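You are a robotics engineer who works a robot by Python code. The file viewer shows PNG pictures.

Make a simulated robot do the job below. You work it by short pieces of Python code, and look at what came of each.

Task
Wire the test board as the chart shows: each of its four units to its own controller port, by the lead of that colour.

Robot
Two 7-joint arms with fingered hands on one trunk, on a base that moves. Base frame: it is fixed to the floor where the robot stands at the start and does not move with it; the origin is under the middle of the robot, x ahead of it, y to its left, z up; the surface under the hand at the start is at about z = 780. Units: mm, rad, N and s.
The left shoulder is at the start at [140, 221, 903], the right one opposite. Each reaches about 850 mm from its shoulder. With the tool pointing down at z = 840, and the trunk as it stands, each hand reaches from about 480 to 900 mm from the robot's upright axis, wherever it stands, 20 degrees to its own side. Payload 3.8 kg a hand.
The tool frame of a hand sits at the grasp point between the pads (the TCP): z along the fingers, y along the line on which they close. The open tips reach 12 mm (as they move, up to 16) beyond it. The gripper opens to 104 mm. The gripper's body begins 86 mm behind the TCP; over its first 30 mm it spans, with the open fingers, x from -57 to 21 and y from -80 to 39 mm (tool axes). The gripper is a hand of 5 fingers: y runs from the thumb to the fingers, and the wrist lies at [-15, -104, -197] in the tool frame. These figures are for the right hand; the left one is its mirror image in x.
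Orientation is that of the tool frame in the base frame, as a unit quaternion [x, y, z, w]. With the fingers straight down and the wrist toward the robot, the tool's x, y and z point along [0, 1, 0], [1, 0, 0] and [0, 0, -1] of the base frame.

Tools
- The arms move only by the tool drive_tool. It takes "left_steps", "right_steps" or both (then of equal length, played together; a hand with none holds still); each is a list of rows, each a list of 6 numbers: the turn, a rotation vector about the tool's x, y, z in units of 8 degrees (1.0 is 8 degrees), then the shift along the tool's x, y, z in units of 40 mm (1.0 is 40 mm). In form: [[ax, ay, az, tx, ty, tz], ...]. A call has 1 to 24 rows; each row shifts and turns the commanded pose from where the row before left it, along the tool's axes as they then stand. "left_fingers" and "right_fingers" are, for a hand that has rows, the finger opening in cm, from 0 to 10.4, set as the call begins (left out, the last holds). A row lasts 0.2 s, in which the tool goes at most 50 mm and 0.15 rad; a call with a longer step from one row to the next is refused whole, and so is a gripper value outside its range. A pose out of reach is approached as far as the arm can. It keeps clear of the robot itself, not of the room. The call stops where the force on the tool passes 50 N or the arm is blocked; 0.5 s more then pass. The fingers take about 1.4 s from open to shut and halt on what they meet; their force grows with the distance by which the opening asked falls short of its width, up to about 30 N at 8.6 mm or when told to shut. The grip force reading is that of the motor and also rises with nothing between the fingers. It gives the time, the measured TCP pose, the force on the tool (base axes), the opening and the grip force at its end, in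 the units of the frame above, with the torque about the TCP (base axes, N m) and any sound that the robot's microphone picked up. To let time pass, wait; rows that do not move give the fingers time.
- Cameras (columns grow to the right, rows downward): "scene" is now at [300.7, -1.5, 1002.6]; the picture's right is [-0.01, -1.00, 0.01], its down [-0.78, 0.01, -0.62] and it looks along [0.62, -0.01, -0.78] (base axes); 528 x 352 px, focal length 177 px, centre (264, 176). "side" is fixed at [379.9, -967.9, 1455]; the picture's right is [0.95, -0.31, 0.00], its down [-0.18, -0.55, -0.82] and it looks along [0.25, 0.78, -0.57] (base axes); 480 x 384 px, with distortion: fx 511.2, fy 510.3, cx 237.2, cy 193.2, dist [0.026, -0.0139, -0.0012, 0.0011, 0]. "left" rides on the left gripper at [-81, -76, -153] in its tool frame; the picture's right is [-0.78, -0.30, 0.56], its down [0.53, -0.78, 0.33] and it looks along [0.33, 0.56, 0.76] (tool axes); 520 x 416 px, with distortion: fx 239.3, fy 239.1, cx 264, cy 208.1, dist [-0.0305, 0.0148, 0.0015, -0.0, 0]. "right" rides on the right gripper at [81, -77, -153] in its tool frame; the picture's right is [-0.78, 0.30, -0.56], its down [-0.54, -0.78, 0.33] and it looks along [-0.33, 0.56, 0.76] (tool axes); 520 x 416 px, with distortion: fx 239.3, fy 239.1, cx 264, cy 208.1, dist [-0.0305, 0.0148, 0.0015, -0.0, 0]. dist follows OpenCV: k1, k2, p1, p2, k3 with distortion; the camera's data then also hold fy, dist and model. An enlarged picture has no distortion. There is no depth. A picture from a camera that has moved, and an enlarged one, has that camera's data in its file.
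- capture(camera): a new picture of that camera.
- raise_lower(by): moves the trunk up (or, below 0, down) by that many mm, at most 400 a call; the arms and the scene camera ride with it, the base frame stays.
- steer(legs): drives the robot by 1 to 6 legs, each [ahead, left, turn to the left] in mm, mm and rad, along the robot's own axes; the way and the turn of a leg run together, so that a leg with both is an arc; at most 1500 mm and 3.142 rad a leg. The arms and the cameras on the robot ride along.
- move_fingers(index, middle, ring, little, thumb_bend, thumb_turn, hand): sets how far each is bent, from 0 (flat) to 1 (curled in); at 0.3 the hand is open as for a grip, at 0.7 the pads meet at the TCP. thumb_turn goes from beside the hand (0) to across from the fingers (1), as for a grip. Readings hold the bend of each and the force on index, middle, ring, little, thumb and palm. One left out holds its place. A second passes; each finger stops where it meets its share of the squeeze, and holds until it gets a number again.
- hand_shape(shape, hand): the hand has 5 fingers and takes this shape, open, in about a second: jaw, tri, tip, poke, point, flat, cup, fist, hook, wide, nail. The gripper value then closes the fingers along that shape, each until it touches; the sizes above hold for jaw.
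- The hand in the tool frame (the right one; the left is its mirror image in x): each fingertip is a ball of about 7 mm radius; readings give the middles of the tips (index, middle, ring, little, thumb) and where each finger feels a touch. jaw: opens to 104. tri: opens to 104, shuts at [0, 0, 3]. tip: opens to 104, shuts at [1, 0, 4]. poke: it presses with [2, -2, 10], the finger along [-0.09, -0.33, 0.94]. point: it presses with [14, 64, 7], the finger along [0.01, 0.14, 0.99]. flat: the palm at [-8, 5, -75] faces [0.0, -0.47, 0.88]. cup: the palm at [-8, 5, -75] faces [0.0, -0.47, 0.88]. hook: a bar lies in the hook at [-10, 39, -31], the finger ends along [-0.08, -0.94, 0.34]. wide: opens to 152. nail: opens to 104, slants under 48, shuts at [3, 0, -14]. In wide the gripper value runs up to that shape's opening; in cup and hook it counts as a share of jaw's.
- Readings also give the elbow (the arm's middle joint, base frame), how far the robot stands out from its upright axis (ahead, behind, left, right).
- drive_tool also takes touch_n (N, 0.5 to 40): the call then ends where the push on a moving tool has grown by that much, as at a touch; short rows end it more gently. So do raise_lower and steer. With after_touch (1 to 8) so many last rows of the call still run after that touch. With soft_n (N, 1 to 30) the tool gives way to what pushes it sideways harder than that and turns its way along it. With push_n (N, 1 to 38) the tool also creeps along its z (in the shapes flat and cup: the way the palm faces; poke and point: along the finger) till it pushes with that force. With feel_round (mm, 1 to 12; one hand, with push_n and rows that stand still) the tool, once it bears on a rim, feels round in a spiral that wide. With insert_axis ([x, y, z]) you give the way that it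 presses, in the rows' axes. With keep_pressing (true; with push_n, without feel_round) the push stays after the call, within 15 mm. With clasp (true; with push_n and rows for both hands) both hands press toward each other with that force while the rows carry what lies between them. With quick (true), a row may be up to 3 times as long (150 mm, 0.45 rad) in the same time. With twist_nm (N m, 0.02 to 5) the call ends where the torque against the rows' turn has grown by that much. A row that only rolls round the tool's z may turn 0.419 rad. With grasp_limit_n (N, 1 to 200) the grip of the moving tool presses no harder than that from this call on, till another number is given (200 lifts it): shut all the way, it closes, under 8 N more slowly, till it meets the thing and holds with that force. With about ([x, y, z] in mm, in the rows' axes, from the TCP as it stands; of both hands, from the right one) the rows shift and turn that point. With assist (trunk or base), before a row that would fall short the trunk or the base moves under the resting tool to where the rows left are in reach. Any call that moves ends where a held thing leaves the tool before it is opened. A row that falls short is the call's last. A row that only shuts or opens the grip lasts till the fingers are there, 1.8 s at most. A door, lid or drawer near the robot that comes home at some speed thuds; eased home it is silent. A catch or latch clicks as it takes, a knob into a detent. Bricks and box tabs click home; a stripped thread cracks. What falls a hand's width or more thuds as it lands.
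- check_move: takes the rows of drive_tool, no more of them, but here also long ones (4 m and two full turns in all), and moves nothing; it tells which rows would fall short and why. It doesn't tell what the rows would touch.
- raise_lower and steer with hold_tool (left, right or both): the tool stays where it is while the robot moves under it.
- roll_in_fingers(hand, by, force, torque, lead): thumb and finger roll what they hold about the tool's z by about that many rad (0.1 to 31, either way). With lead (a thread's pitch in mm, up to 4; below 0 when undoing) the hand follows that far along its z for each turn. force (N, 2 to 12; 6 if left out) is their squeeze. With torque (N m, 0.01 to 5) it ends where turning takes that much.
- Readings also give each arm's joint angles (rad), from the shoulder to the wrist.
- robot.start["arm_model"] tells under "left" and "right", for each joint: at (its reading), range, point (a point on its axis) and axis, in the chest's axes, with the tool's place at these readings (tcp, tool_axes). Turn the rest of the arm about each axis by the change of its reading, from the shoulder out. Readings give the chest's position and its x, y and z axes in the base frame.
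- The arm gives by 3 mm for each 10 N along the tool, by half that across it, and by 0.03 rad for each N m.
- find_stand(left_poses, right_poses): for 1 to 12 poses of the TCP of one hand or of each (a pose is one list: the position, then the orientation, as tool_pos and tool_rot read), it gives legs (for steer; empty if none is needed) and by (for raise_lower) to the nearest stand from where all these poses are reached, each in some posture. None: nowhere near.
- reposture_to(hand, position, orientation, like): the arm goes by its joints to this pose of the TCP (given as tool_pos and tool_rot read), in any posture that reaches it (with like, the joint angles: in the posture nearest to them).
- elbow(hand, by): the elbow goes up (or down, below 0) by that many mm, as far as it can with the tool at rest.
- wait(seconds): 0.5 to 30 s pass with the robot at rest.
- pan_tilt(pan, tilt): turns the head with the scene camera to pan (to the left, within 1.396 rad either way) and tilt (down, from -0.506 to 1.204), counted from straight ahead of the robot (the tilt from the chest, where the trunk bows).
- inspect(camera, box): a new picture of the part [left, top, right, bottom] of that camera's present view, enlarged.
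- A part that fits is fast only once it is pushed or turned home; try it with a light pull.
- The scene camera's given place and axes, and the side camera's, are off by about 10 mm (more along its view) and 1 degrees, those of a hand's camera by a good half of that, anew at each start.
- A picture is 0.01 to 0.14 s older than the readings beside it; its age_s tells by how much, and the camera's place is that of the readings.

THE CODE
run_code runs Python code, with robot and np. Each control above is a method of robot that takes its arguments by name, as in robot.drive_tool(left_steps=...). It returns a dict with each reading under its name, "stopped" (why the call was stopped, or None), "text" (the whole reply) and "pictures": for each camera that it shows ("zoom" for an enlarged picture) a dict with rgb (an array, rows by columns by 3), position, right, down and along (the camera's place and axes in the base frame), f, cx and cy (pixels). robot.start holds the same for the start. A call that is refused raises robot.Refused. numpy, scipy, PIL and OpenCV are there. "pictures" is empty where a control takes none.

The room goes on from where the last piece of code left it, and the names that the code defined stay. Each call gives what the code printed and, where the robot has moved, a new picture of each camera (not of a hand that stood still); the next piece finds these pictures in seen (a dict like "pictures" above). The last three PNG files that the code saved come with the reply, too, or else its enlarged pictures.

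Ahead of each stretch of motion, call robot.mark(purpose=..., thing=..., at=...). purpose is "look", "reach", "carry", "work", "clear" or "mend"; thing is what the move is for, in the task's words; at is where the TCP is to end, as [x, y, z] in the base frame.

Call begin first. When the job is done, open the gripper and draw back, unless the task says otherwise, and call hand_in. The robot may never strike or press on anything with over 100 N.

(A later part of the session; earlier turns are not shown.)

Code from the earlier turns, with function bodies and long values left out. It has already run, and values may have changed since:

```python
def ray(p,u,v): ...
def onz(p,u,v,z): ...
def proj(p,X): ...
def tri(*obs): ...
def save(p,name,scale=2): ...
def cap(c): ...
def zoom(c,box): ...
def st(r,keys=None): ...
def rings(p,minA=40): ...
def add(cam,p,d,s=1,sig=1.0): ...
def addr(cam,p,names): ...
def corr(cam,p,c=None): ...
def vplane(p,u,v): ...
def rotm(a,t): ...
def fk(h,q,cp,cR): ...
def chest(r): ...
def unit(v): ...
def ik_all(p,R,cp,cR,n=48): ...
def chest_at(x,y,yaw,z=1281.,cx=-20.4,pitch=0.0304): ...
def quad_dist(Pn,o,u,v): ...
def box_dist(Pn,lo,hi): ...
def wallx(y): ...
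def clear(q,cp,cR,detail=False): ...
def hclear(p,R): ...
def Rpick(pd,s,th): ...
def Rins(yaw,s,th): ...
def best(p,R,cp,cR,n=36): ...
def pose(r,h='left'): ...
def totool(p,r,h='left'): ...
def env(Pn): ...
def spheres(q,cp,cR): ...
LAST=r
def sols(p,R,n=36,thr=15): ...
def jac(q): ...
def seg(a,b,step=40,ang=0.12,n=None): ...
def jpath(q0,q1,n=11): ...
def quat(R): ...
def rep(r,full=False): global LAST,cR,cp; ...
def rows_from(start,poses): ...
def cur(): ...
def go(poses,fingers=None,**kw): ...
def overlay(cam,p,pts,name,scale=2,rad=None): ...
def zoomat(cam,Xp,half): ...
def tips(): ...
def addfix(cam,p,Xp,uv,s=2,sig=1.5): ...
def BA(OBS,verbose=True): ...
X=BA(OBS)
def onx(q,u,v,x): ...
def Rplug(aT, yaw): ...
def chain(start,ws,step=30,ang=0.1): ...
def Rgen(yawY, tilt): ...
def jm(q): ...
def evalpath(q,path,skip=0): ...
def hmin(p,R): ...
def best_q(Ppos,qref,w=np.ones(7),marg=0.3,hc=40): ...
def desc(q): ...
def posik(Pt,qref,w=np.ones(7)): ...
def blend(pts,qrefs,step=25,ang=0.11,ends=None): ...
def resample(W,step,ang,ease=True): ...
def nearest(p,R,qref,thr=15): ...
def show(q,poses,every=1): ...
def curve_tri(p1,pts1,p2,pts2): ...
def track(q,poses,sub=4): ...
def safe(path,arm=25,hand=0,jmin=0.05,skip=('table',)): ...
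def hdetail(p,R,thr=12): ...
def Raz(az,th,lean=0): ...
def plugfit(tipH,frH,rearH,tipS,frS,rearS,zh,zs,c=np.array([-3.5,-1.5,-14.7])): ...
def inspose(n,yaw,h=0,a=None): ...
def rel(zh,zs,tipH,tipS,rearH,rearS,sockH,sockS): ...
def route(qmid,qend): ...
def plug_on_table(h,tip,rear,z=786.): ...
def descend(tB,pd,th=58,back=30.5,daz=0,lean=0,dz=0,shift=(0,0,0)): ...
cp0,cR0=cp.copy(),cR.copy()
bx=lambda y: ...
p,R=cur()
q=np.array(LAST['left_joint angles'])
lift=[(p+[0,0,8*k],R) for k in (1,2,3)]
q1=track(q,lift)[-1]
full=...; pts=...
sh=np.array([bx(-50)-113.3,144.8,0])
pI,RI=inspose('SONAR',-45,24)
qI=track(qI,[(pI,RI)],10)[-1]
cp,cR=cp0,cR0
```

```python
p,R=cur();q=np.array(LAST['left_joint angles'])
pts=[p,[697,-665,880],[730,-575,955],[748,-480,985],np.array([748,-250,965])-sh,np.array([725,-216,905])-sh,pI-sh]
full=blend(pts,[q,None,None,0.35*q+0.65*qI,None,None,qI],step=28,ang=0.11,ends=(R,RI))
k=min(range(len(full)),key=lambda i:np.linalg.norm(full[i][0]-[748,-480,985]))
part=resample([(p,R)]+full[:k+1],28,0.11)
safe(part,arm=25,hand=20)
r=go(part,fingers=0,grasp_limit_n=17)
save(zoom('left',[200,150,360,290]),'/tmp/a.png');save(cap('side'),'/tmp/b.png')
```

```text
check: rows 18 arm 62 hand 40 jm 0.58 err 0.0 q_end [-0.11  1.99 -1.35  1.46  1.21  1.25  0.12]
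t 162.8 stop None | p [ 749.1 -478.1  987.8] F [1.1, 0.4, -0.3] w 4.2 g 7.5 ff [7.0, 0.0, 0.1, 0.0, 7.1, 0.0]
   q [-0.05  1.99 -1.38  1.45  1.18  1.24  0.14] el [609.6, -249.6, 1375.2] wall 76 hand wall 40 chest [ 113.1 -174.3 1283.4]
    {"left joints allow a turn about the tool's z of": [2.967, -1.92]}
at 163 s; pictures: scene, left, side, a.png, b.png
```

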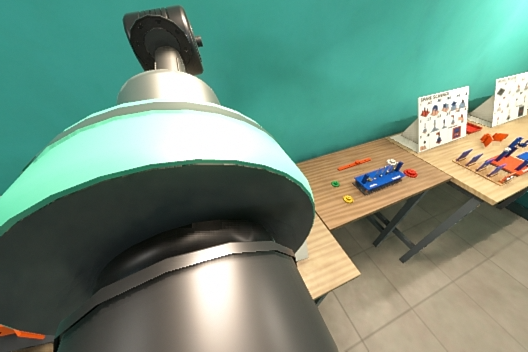

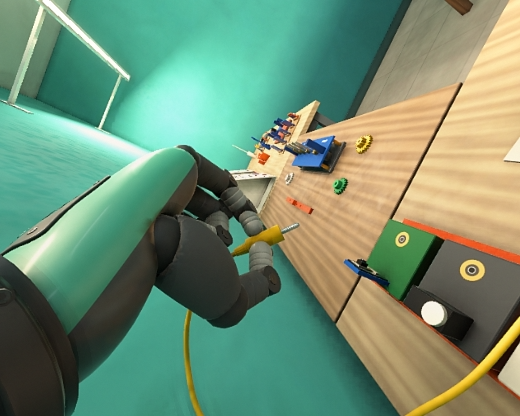

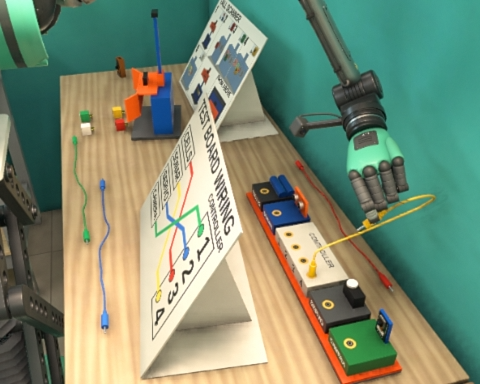

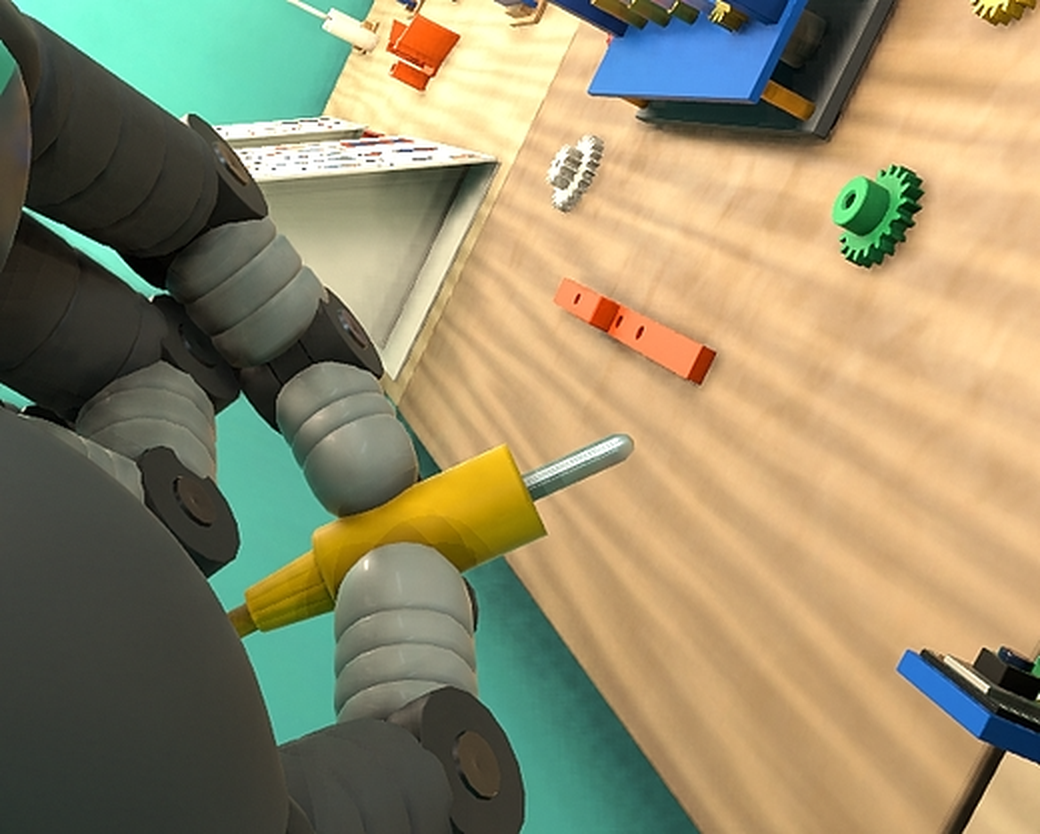

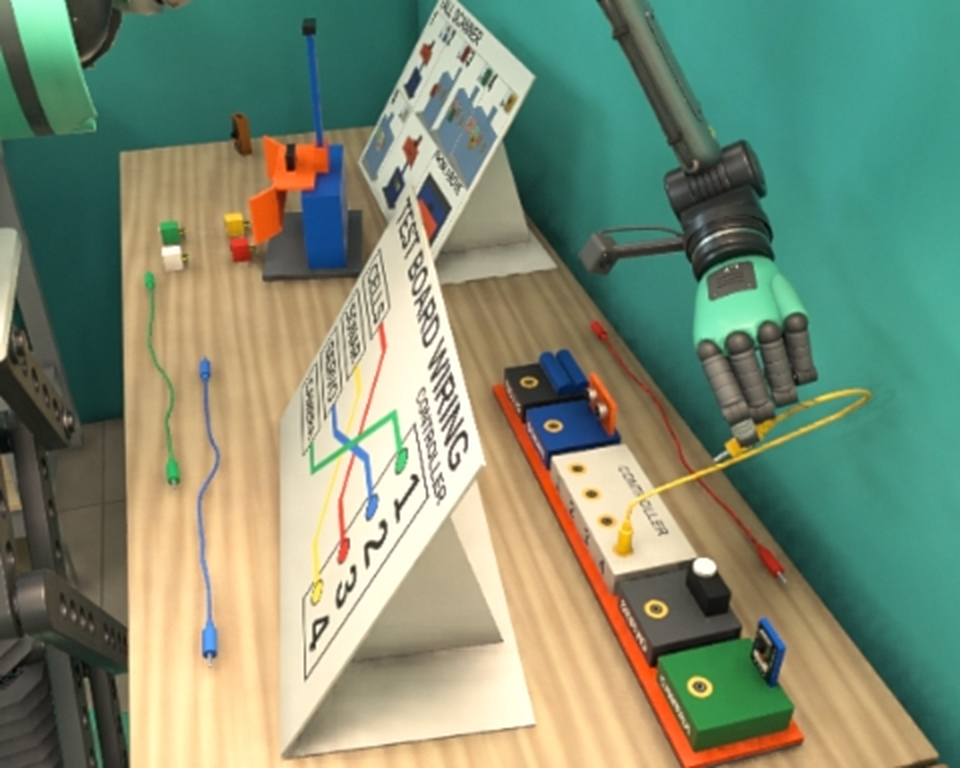

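```python
r=robot.steer(legs=[[-145,0,0]]);rep(r);print(LAST['robot x, y, heading'])
zh=zoom('left',[220,180,340,300]);save(zh,'/tmp/a.png')
p,R=cur();zs=zoomat('side',p+R@[-10,0,-10],45);save(zs,'/tmp/b.png');save(cap('side'),'/tmp/c.png')
```

```text
t 165.0 stop None | p [ 754.9 -330.5  986.7] F [0.1, -0.3, 0.0] w 4.6 g 8.1 ff [7.4, 0.0, 0.1, 0.0, 7.3, 0.0]
   q [-0.05  1.99 -1.38  1.45  1.18  1.23  0.14] el [615.9, -101.4, 1371.6] wall 77 hand wall 41 chest [ 118.5  -26.1 1282.7]
[117.8, -49.2, -1.614]
at 165 s; pictures: scene, right, left, side, a.png, b.png, c.png
```

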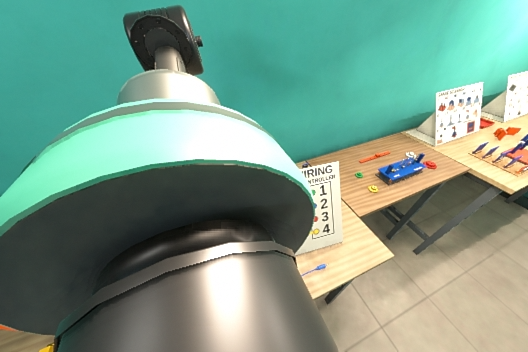

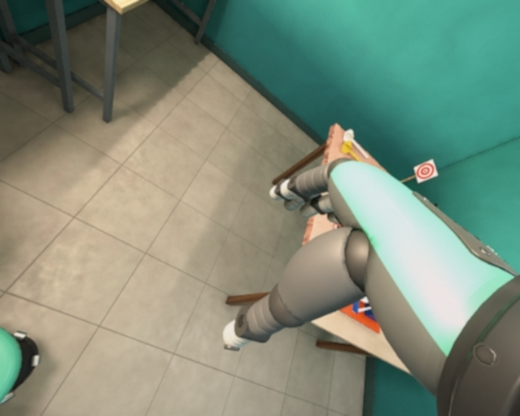

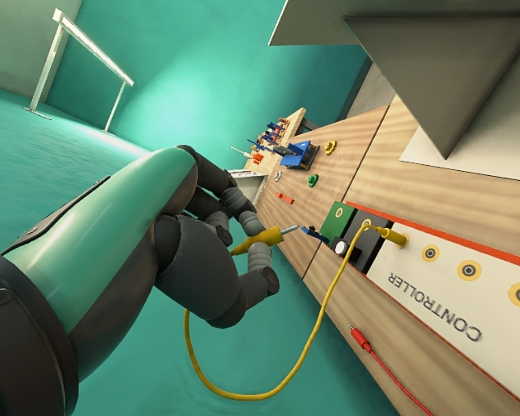

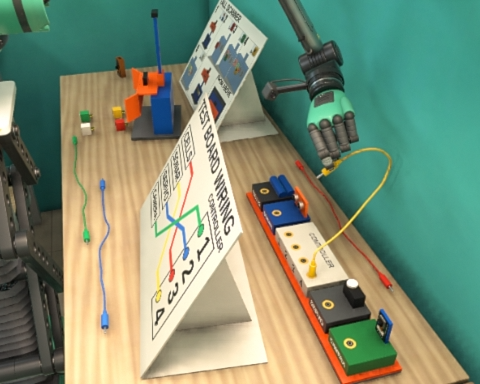

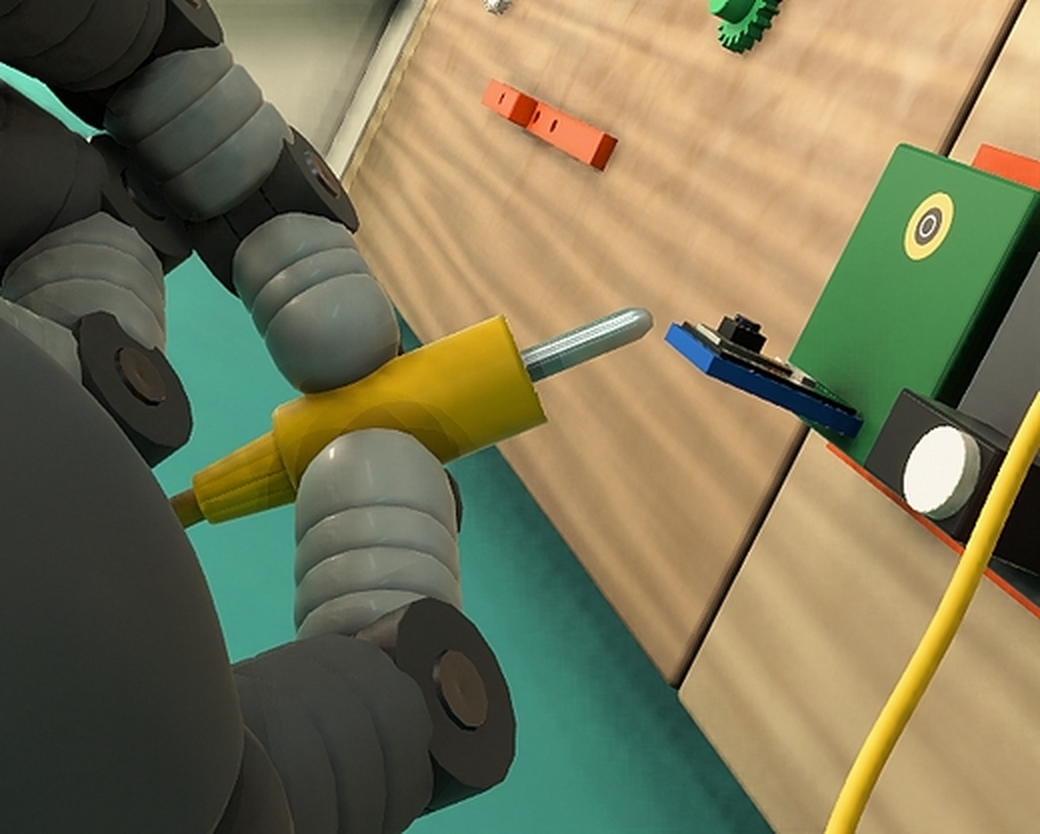

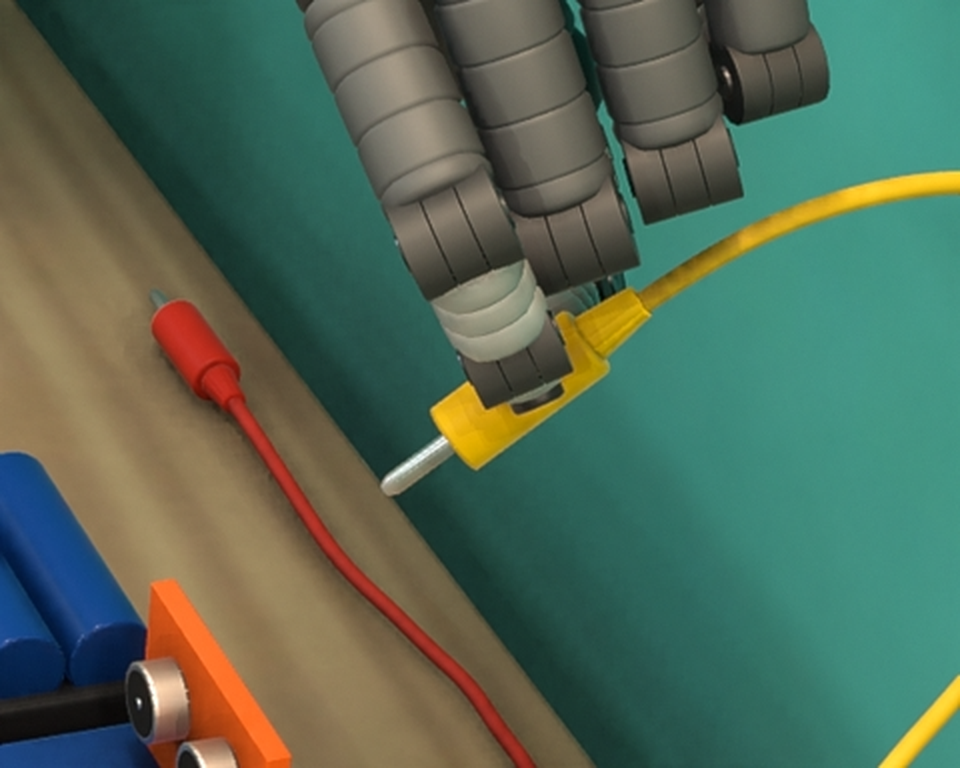

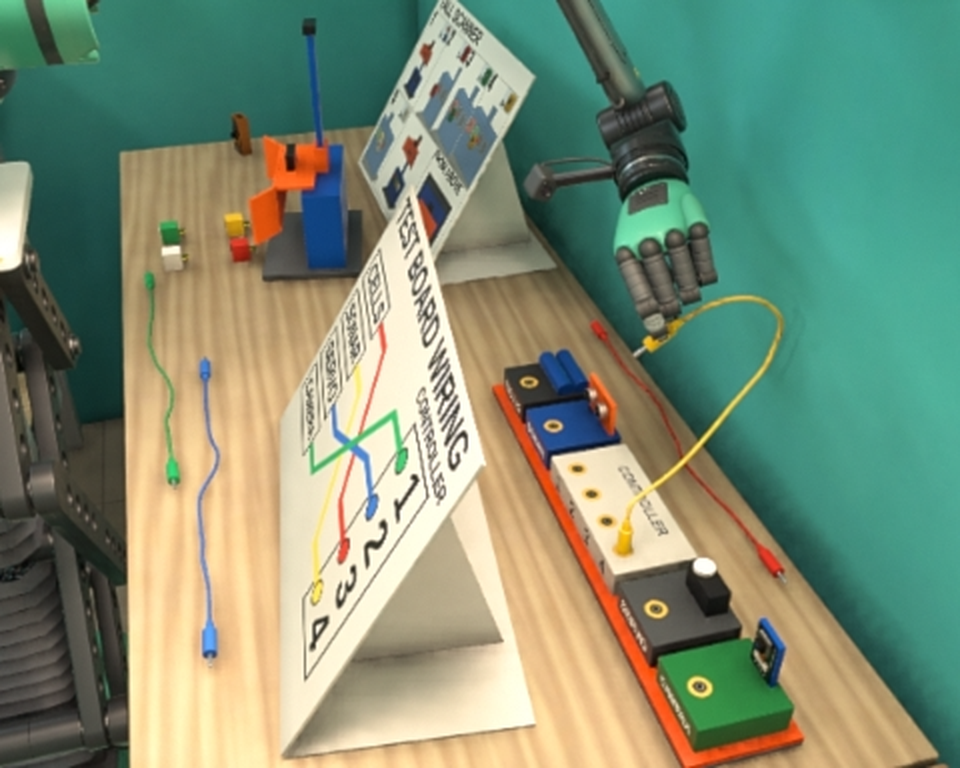

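```python
t_,a_=plugfit((652,315),(524,367),(203,499),(384,490),(453,441),(645,303),zh,zs)
```

```text
[-30.11  -0.09   1.96] [0.4, 0.4]
[-17.2    0.12  -2.67] [0.1, 0.1]
[ 16.81   0.13 -15.14] [0.4, 0.4]
axis [-0.94 -0.    0.34] theta 70.0 off pinch [2.23 1.55 6.15] tip dist 30.698040316583054
at 165 s; pictures: none, as the robot has not moved
```

```python
tipT=t_.copy();aT=unit(np.array([-0.93,-0.02,0.366]))
pI,RI=inspose('SONAR',-47,24)
p,R=cur();q=np.array(LAST['left_joint angles'])
qI=track(posik(pI,np.array([0,1.64,-1.77,1.58,1.63,1.52,-1.06])),[(pI,RI)],10)[-1]
path=blend([p,[746,-255,965],[725,-217,905],pI],[q,None,None,qI],step=26,ang=0.11,ends=(R,RI))
show(q,path,3);safe(path,arm=25,hand=15)
print(hclear(*inspose('SONAR',-47,-14)))
r=go(path)
zh=zoom('left',[220,180,340,300]);save(zh,'/tmp/a.png');zs=zoomat('side',X['SONAR']+[0,0,25],40);save(zs,'/tmp/b.png');save(cap('side'),'/tmp/c.png')
```

```text
0 [ 755. -320.  986.] [-0.05  1.99 -1.42  1.47  1.19  1.26  0.07] el [ 615.  -99. 1375.] wall 80 hand wall 44 pin 165 -44 err 0.0
3 [ 747. -259.  967.] [ 0.    1.96 -1.64  1.56  1.3   1.41 -0.4 ] el [ 619.  -88. 1364.] wall 107 hand wall 76 pin 166 -60 err 0.0
6 [ 728. -221.  915.] [ 0.03  1.79 -1.78  1.62  1.49  1.5  -0.92] el [ 629.  -82. 1318.] chart 77 hand parts 51 pin 177 -77 err 0.0
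9 [ 718. -209.  873.] [ 0.04  1.64 -1.82  1.61  1.66  1.52 -1.26] el [ 631.  -81. 1274.] chart 48 hand parts 20 pin -8 -90 err 0.0
check: rows 10 arm 49 hand 20 jm 0.49 err 0.0 q_end [ 0.04  1.64 -1.82  1.61  1.66  1.52 -1.26]
{'chart': 85, 'gusset': 101, 'wall': 153, 'table': 6, 'board': 9, 'parts': 11, 'chart2': 146, 'scanner': 191}
t 167.7 stop None | p [ 719.3 -209.4  872.7] F [-0.3, 0.3, -0.4] w 4.8 g 7.4 ff [7.4, 0.1, 0.0, 0.0, 7.3, 0.0]
   q [ 0.04  1.65 -1.82  1.6   1.65  1.51 -1.25] el [634.2, -82.2, 1274.5] chart 49 hand parts 20 chest [ 118.5  -26.1 1282.7]
    {"left joints allow a turn about the tool's z of": [1.396, -2.793]}
at 168 s; pictures: scene, left, side, a.png, b.png, c.png
```

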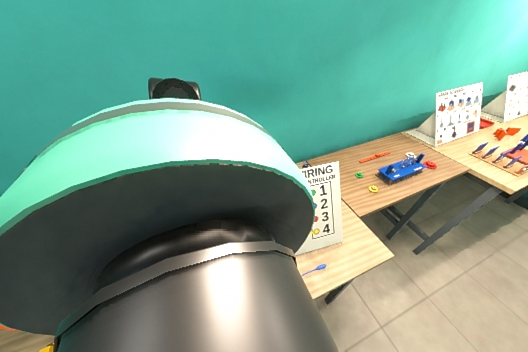

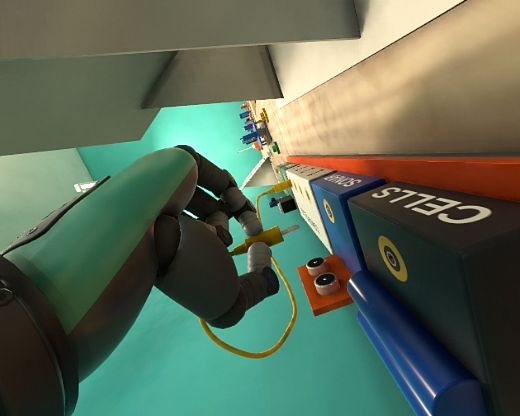

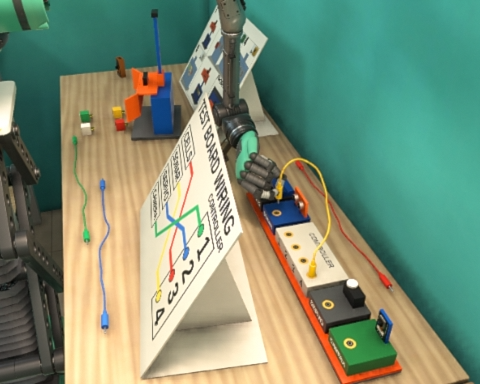

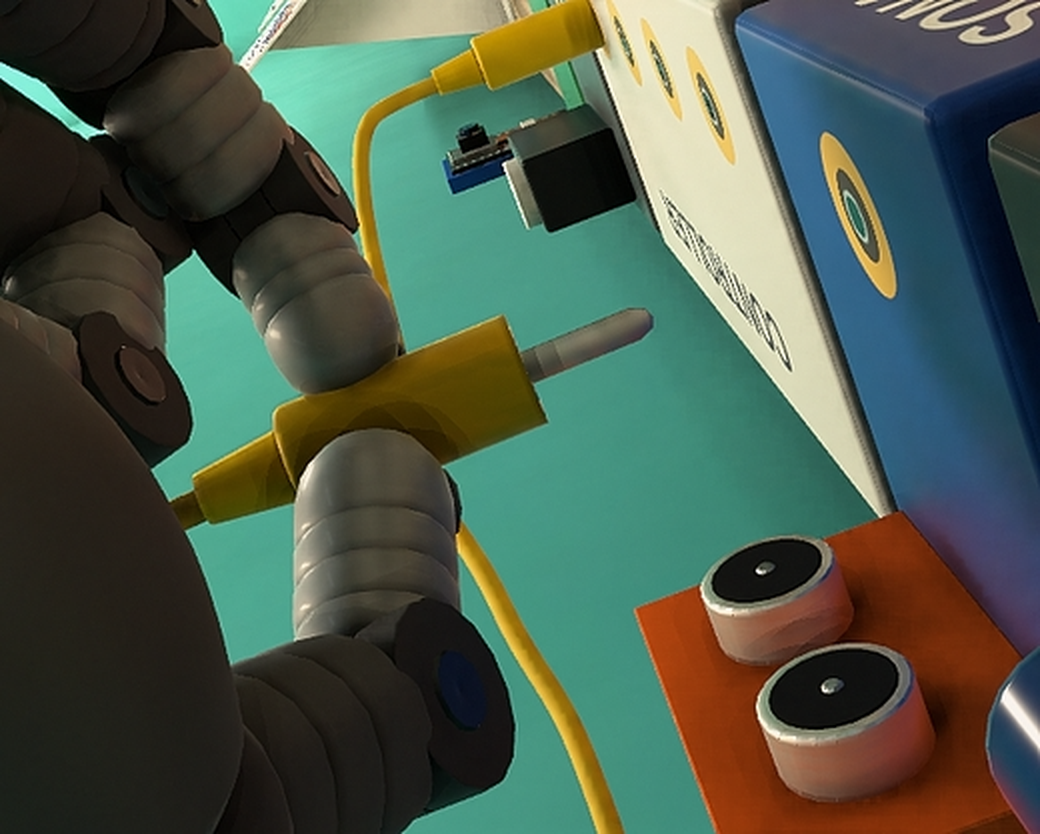

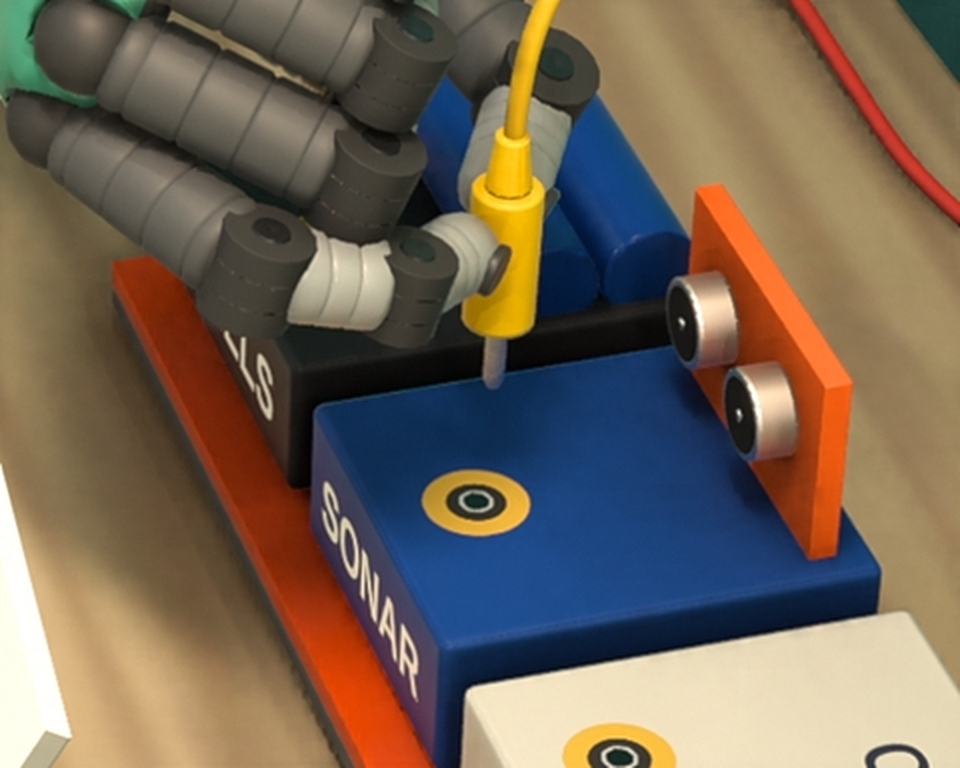

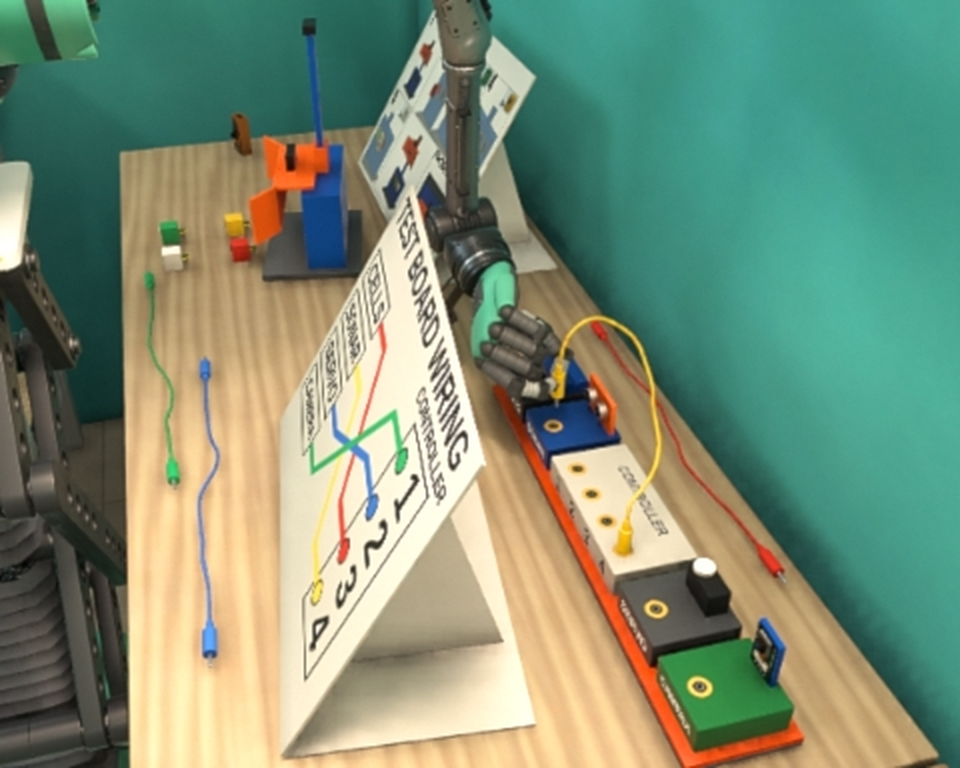

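```python
t,a,k=rel(zh,zs,(653,315),(492,388),(203,499),(513,136),(856,214),(476,502))
```

```text
tip [ 714.45 -201.83  843.17] [0.6, 0.6] sock [ 712.32 -202.68  820.39] [0.6, 0.6] rear [0.4, 0.4] len 49.8
tip-sock [ 2.13  0.85 22.79] axis [-0.03 -0.01 -1.  ] tilt 1.7 aT [-0.93  0.01  0.36] theta 68.8 tipT [-30.67  -2.13   2.72]
at 168 s; pictures: none, as the robot has not moved
```

```python
p,R=cur()
tg=p+(k-t)+[0,0,3.5]
r=go(seg((p,R),(tg,R),step=7))
zh=zoom('left',[250,190,330,270]);save(zh,'/tmp/a.png');zs=zoomat('side',X['SONAR']+[0,0,20],28);save(zs,'/tmp/b.png')
```

```text
t 168.8 stop None | p [ 716.4 -211.   854.1] F [-0.6, 1.1, 1.0] w 4.8 g 8.1 ff [7.5, 0.0, 0.0, 0.0, 7.3, 0.0]
   q [ 0.04  1.58 -1.82  1.55  1.67  1.51 -1.26] el [631.5, -84.0, 1256.0] chart 41 hand parts 14 chest [ 118.5  -26.  1282.7]
    {"left joints allow a turn about the tool's z of": [1.396, -2.793]}
at 169 s; pictures: scene, left, side, a.png, b.png
```

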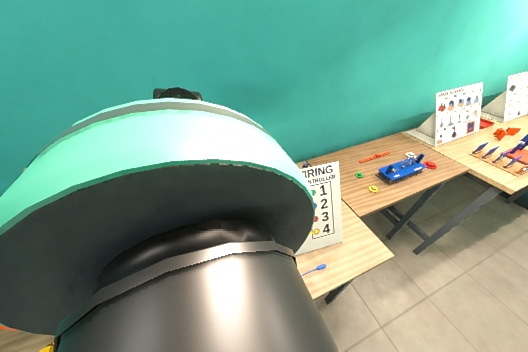

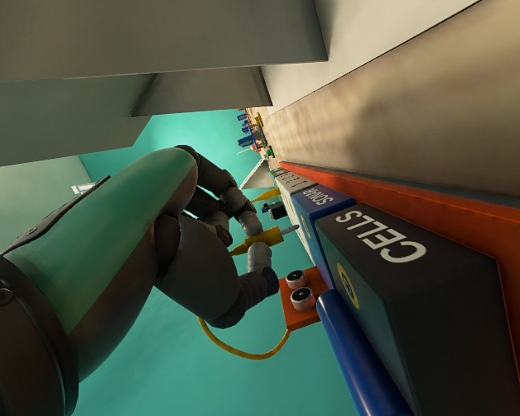

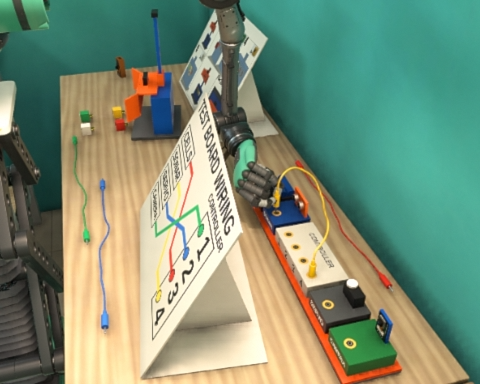

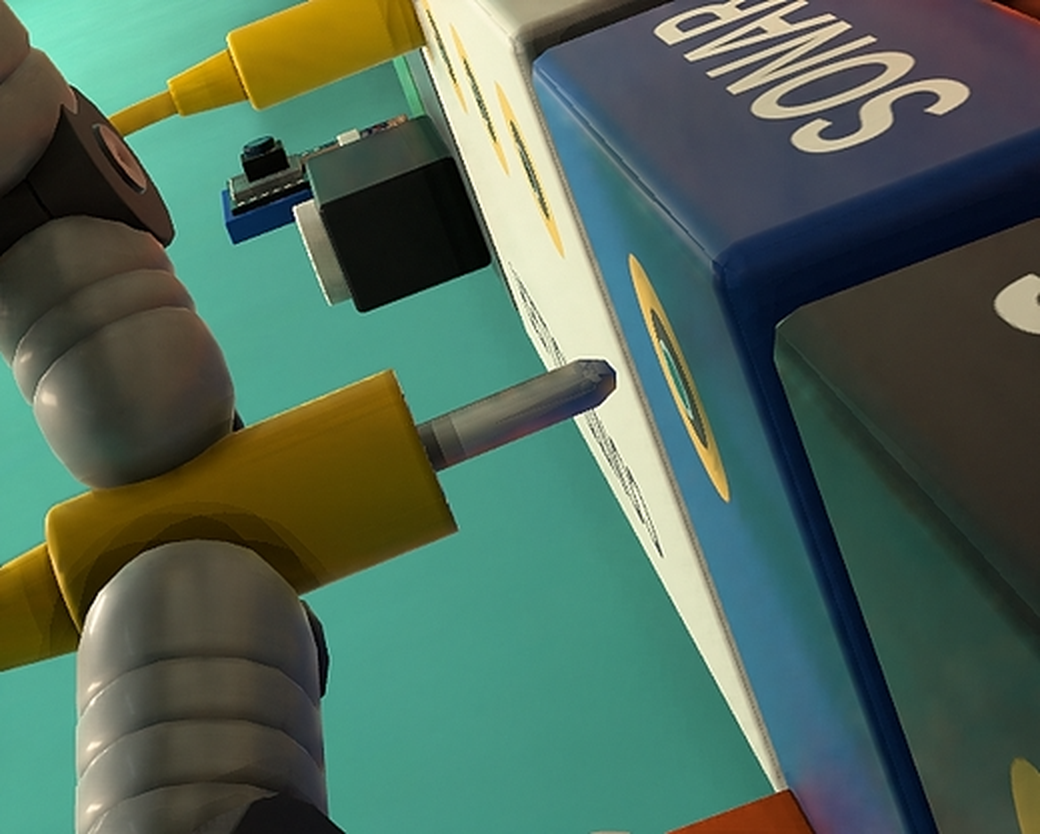

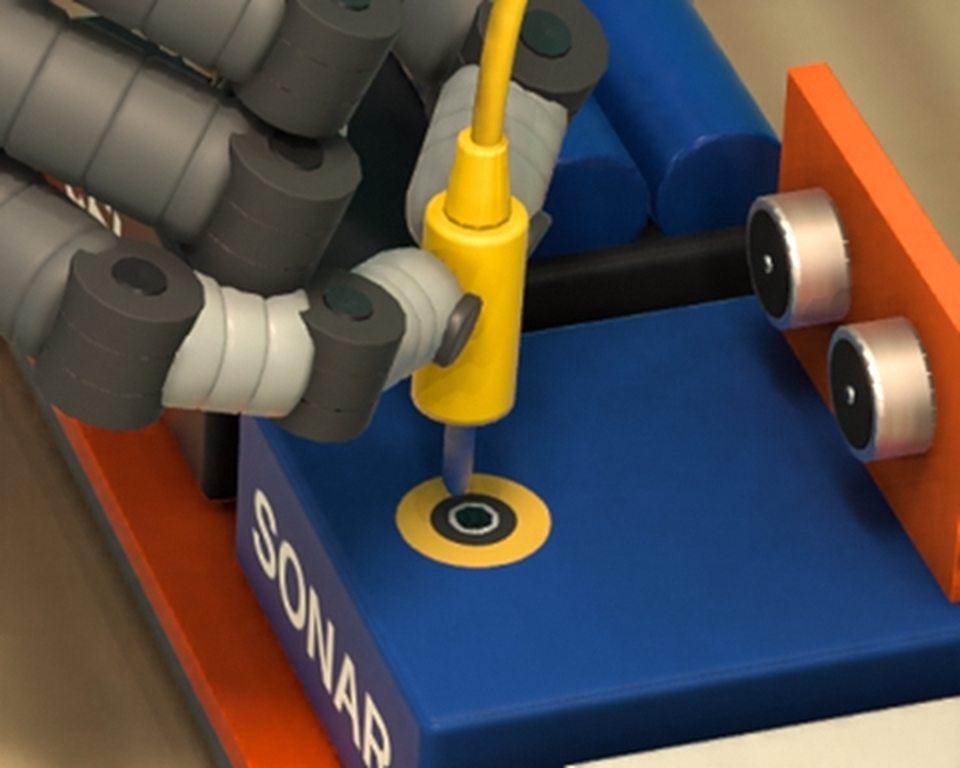

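```python
h=corr('left',zh);s=corr('side',zs);f=lambda a,b:tri((h,a[0]/2-.25,a[1]/2-.25),(s,b[0]/2-.25,b[1]/2-.25))
t,e1=f((615,375),(457,494));k,e2=f((679,379),(474,518));print(t,k,t-k,e1,e2)
```

```text
[ 710.   -202.26  824.15] [ 712.07 -202.6   820.23] [-2.07  0.35  3.92] [0.4, 0.4] [0.2, 0.2]
at 169 s; pictures: none, as the robot has not moved
```

```python
def meas(tH,tS,kH,kS):
    h=corr('left',zh);s=corr('side',zs);f=lambda a,b:tri((h,a[0]/2-.25,a[1]/2-.25),(s,b[0]/2-.25,b[1]/2-.25))
    t,e1=f(tH,tS);k,e2=f(kH,kS);print(t,k,'tip-sock',t-k,e1,e2);return t,k
def look(n):
    global zh,zs
    zh=zoom('left',[250,190,330,270]);save(zh,'/tmp/a.png');zs=zoomat('side',X[n]+[0,0,20],28);save(zs,'/tmp/b.png')
p,R=cur()
r=go(seg((p,R),(p+[1.9,-0.3,-2.5],R),n=2));look('SONAR')
```

```text
t 169.6 stop None | p [ 717.6 -210.8  850.7] F [-0.1, 0.2, -1.3] w 4.8 g 7.2 ff [7.3, 0.1, 0.0, 0.0, 7.4, 0.0]
   q [ 0.04  1.57 -1.82  1.53  1.67  1.51 -1.25] el [627.9, -82.7, 1254.4] chart 41 hand parts 13 chest [ 118.5  -26.  1282.7]
    {"left joints allow a turn about the tool's z of": [1.396, -3.665]}
at 170 s; pictures: scene, left, side, a.png, b.png
```

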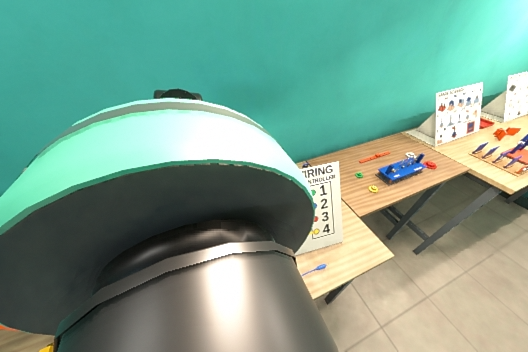

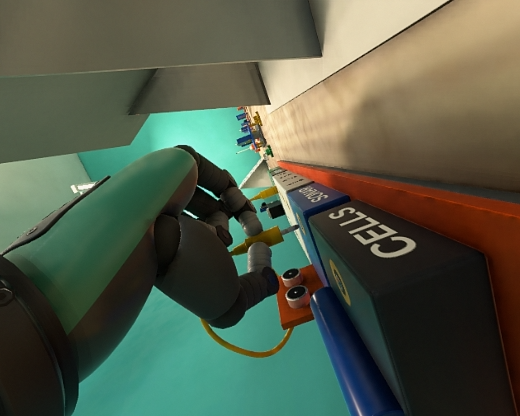

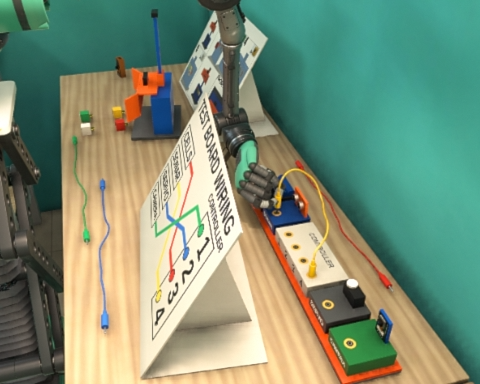

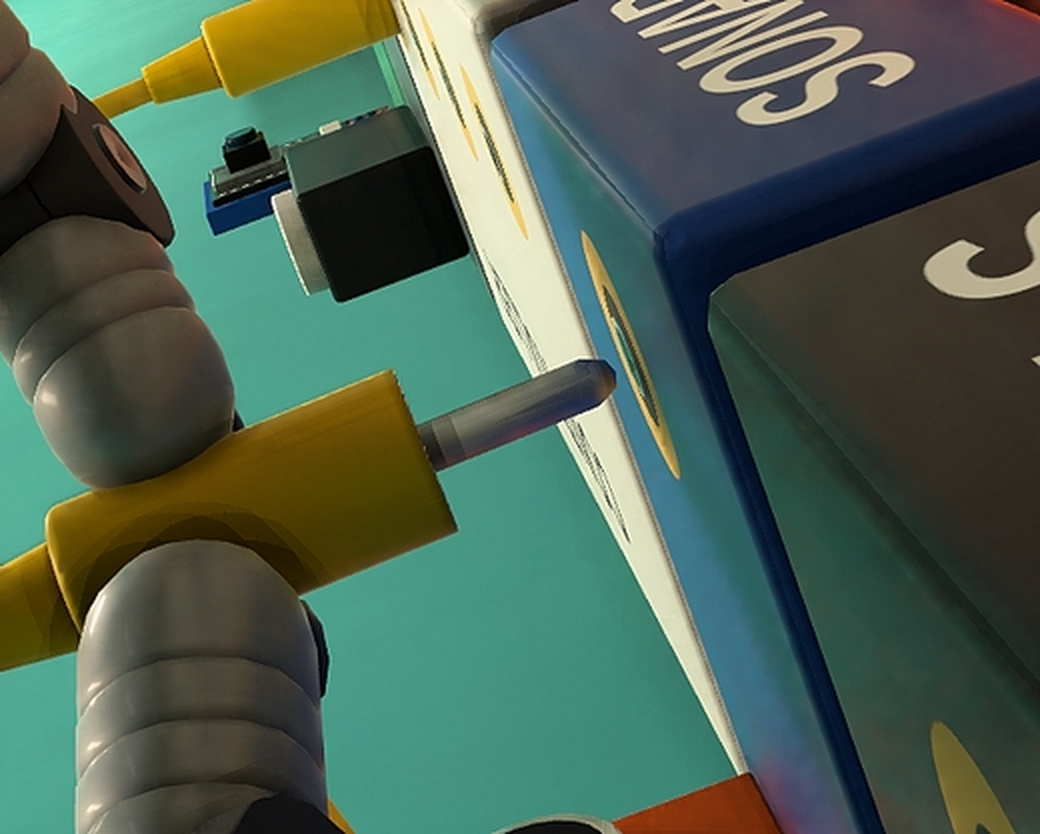

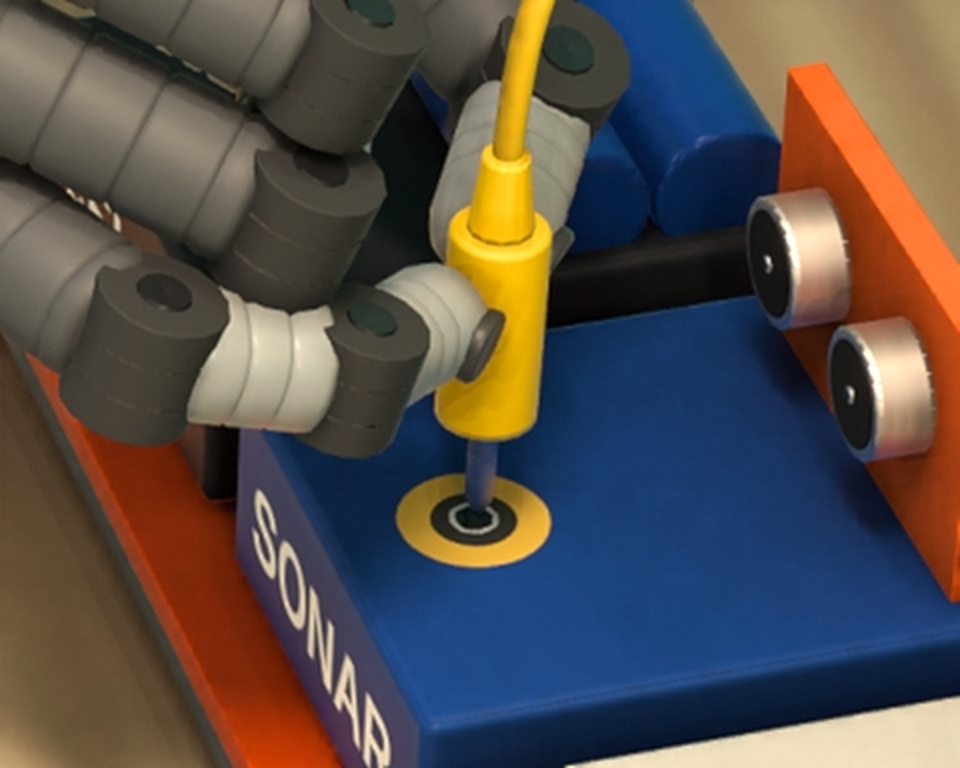

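```python
meas((615,375),(478,511),(631,356),(474,518))
p,R=cur();pTop=p.copy()
robot.mark(purpose='work',thing='press the yellow plug into the SONAR socket',at=[float(v) for v in p+[0,0,-14.5]])
r=go([(p+[-0.4,-0.1,-1.5],R)]+[(p+[-0.4,-0.1,-1.5-2*i],R) for i in range(1,7)],touch_n=3);look('SONAR')
```

```text
[ 712.96 -202.75  821.82] [ 712.33 -202.65  820.56] tip-sock [ 0.63 -0.1   1.26] [0.9, 0.9] [0.6, 0.6]
t 171.1 stop stopped in row 5 (left hand): the force on the tool changed by as much as was asked; the commanded pose now lies on the row's line, as far along as the tool got | p [ 715.7 -210.6  845.8] F [-0.5, -0.2, 1.9] w 4.0 g 10.0 ff [8.4, 0.0, 0.0, 0.0, 8.9, 0.0]
   q [ 0.04  1.55 -1.81  1.51  1.67  1.51 -1.25] el [627.8, -82.9, 1245.8] chart 39 hand parts 14 chest [ 118.1  -26.5 1283.8]
    {"left joints allow a turn about the tool's z of": [1.396, -3.84], 'stopped in row 5 (left hand)': "the force on the tool changed by as much as was asked; the commanded pose now lies on the row's line, as far along as the tool got"}
at 171 s; pictures: scene, left, side, a.png, b.png
```

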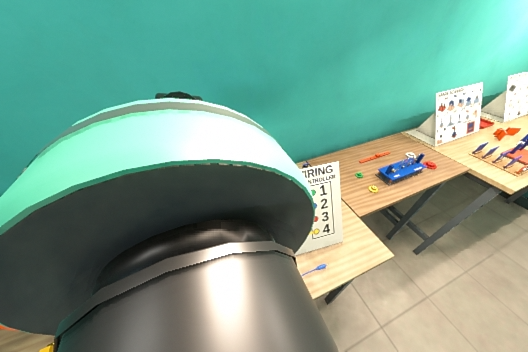

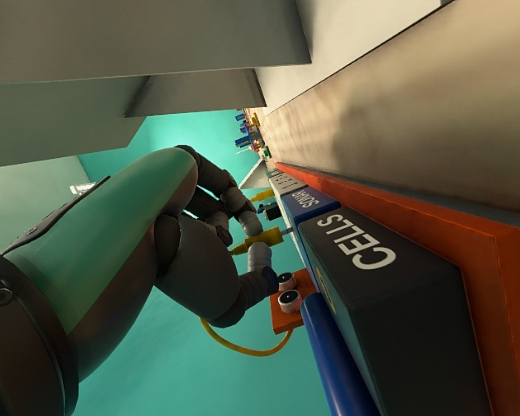

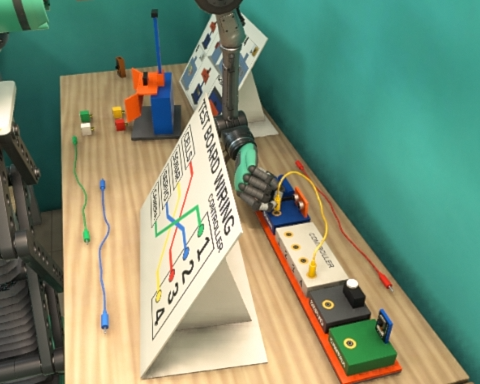

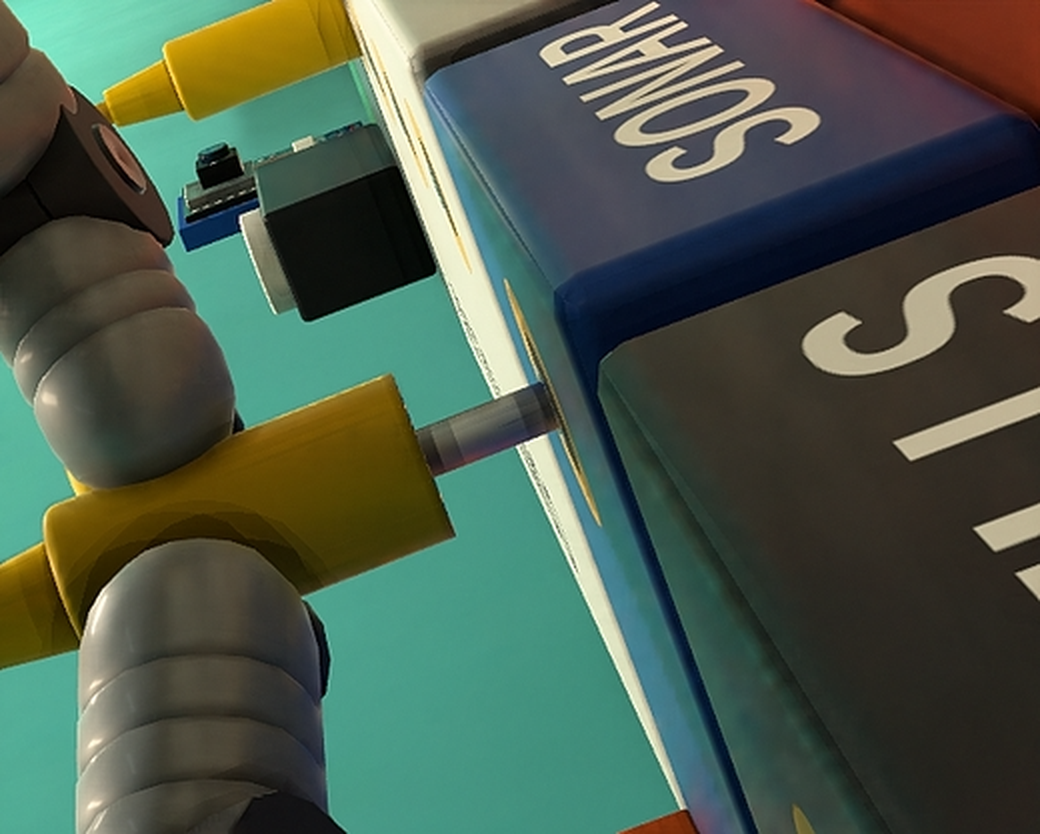

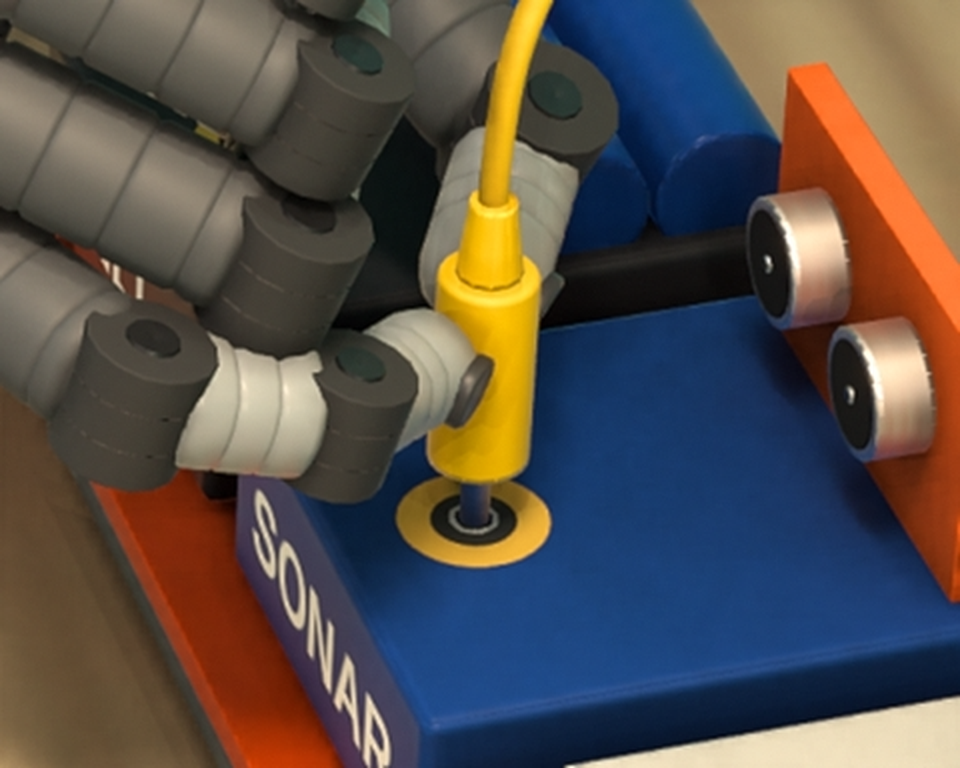

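```python
p,R=cur()
r=go([(p+[0,0,-2.5*i],R) for i in range(1,7)],touch_n=15);look('SONAR');print(r['text'][-300:])
```

```text
t 173.1 stop None | p [ 717.7 -209.6  833.5] F [-0.5, -2.2, 7.6] w 5.0 g 17.0 ff [17.3, 0.0, 0.0, 0.1, 14.2, 0.0]
   q [ 0.03  1.5  -1.81  1.46  1.69  1.52 -1.24] el [625.3, -81.1, 1232.7] chart 38 hand table 5 chest [ 117.7  -26.4 1283.8]
    {"left joints allow a turn about the tool's z of": [1.396, -3.84], 'heard': 'snap'}
ravel left (down, up): [-354.0, 102.0]
robot x, y, heading: [117.8, -49.5, -1.614]
stands out: [525.0, 390.0, 630.0, 548.0]
chest position: [117.7, -26.4, 1283.8]
chest axes: [[-0.0445, -0.9986, -0.0293], [0.999, -0.0446, 0.0008], [-0.0021, -0.0292, 0.9996]]
head pan, tilt: [1.201, 0.75]
heard: snap
at 173 s; pictures: scene, left, side, a.png, b.png
```

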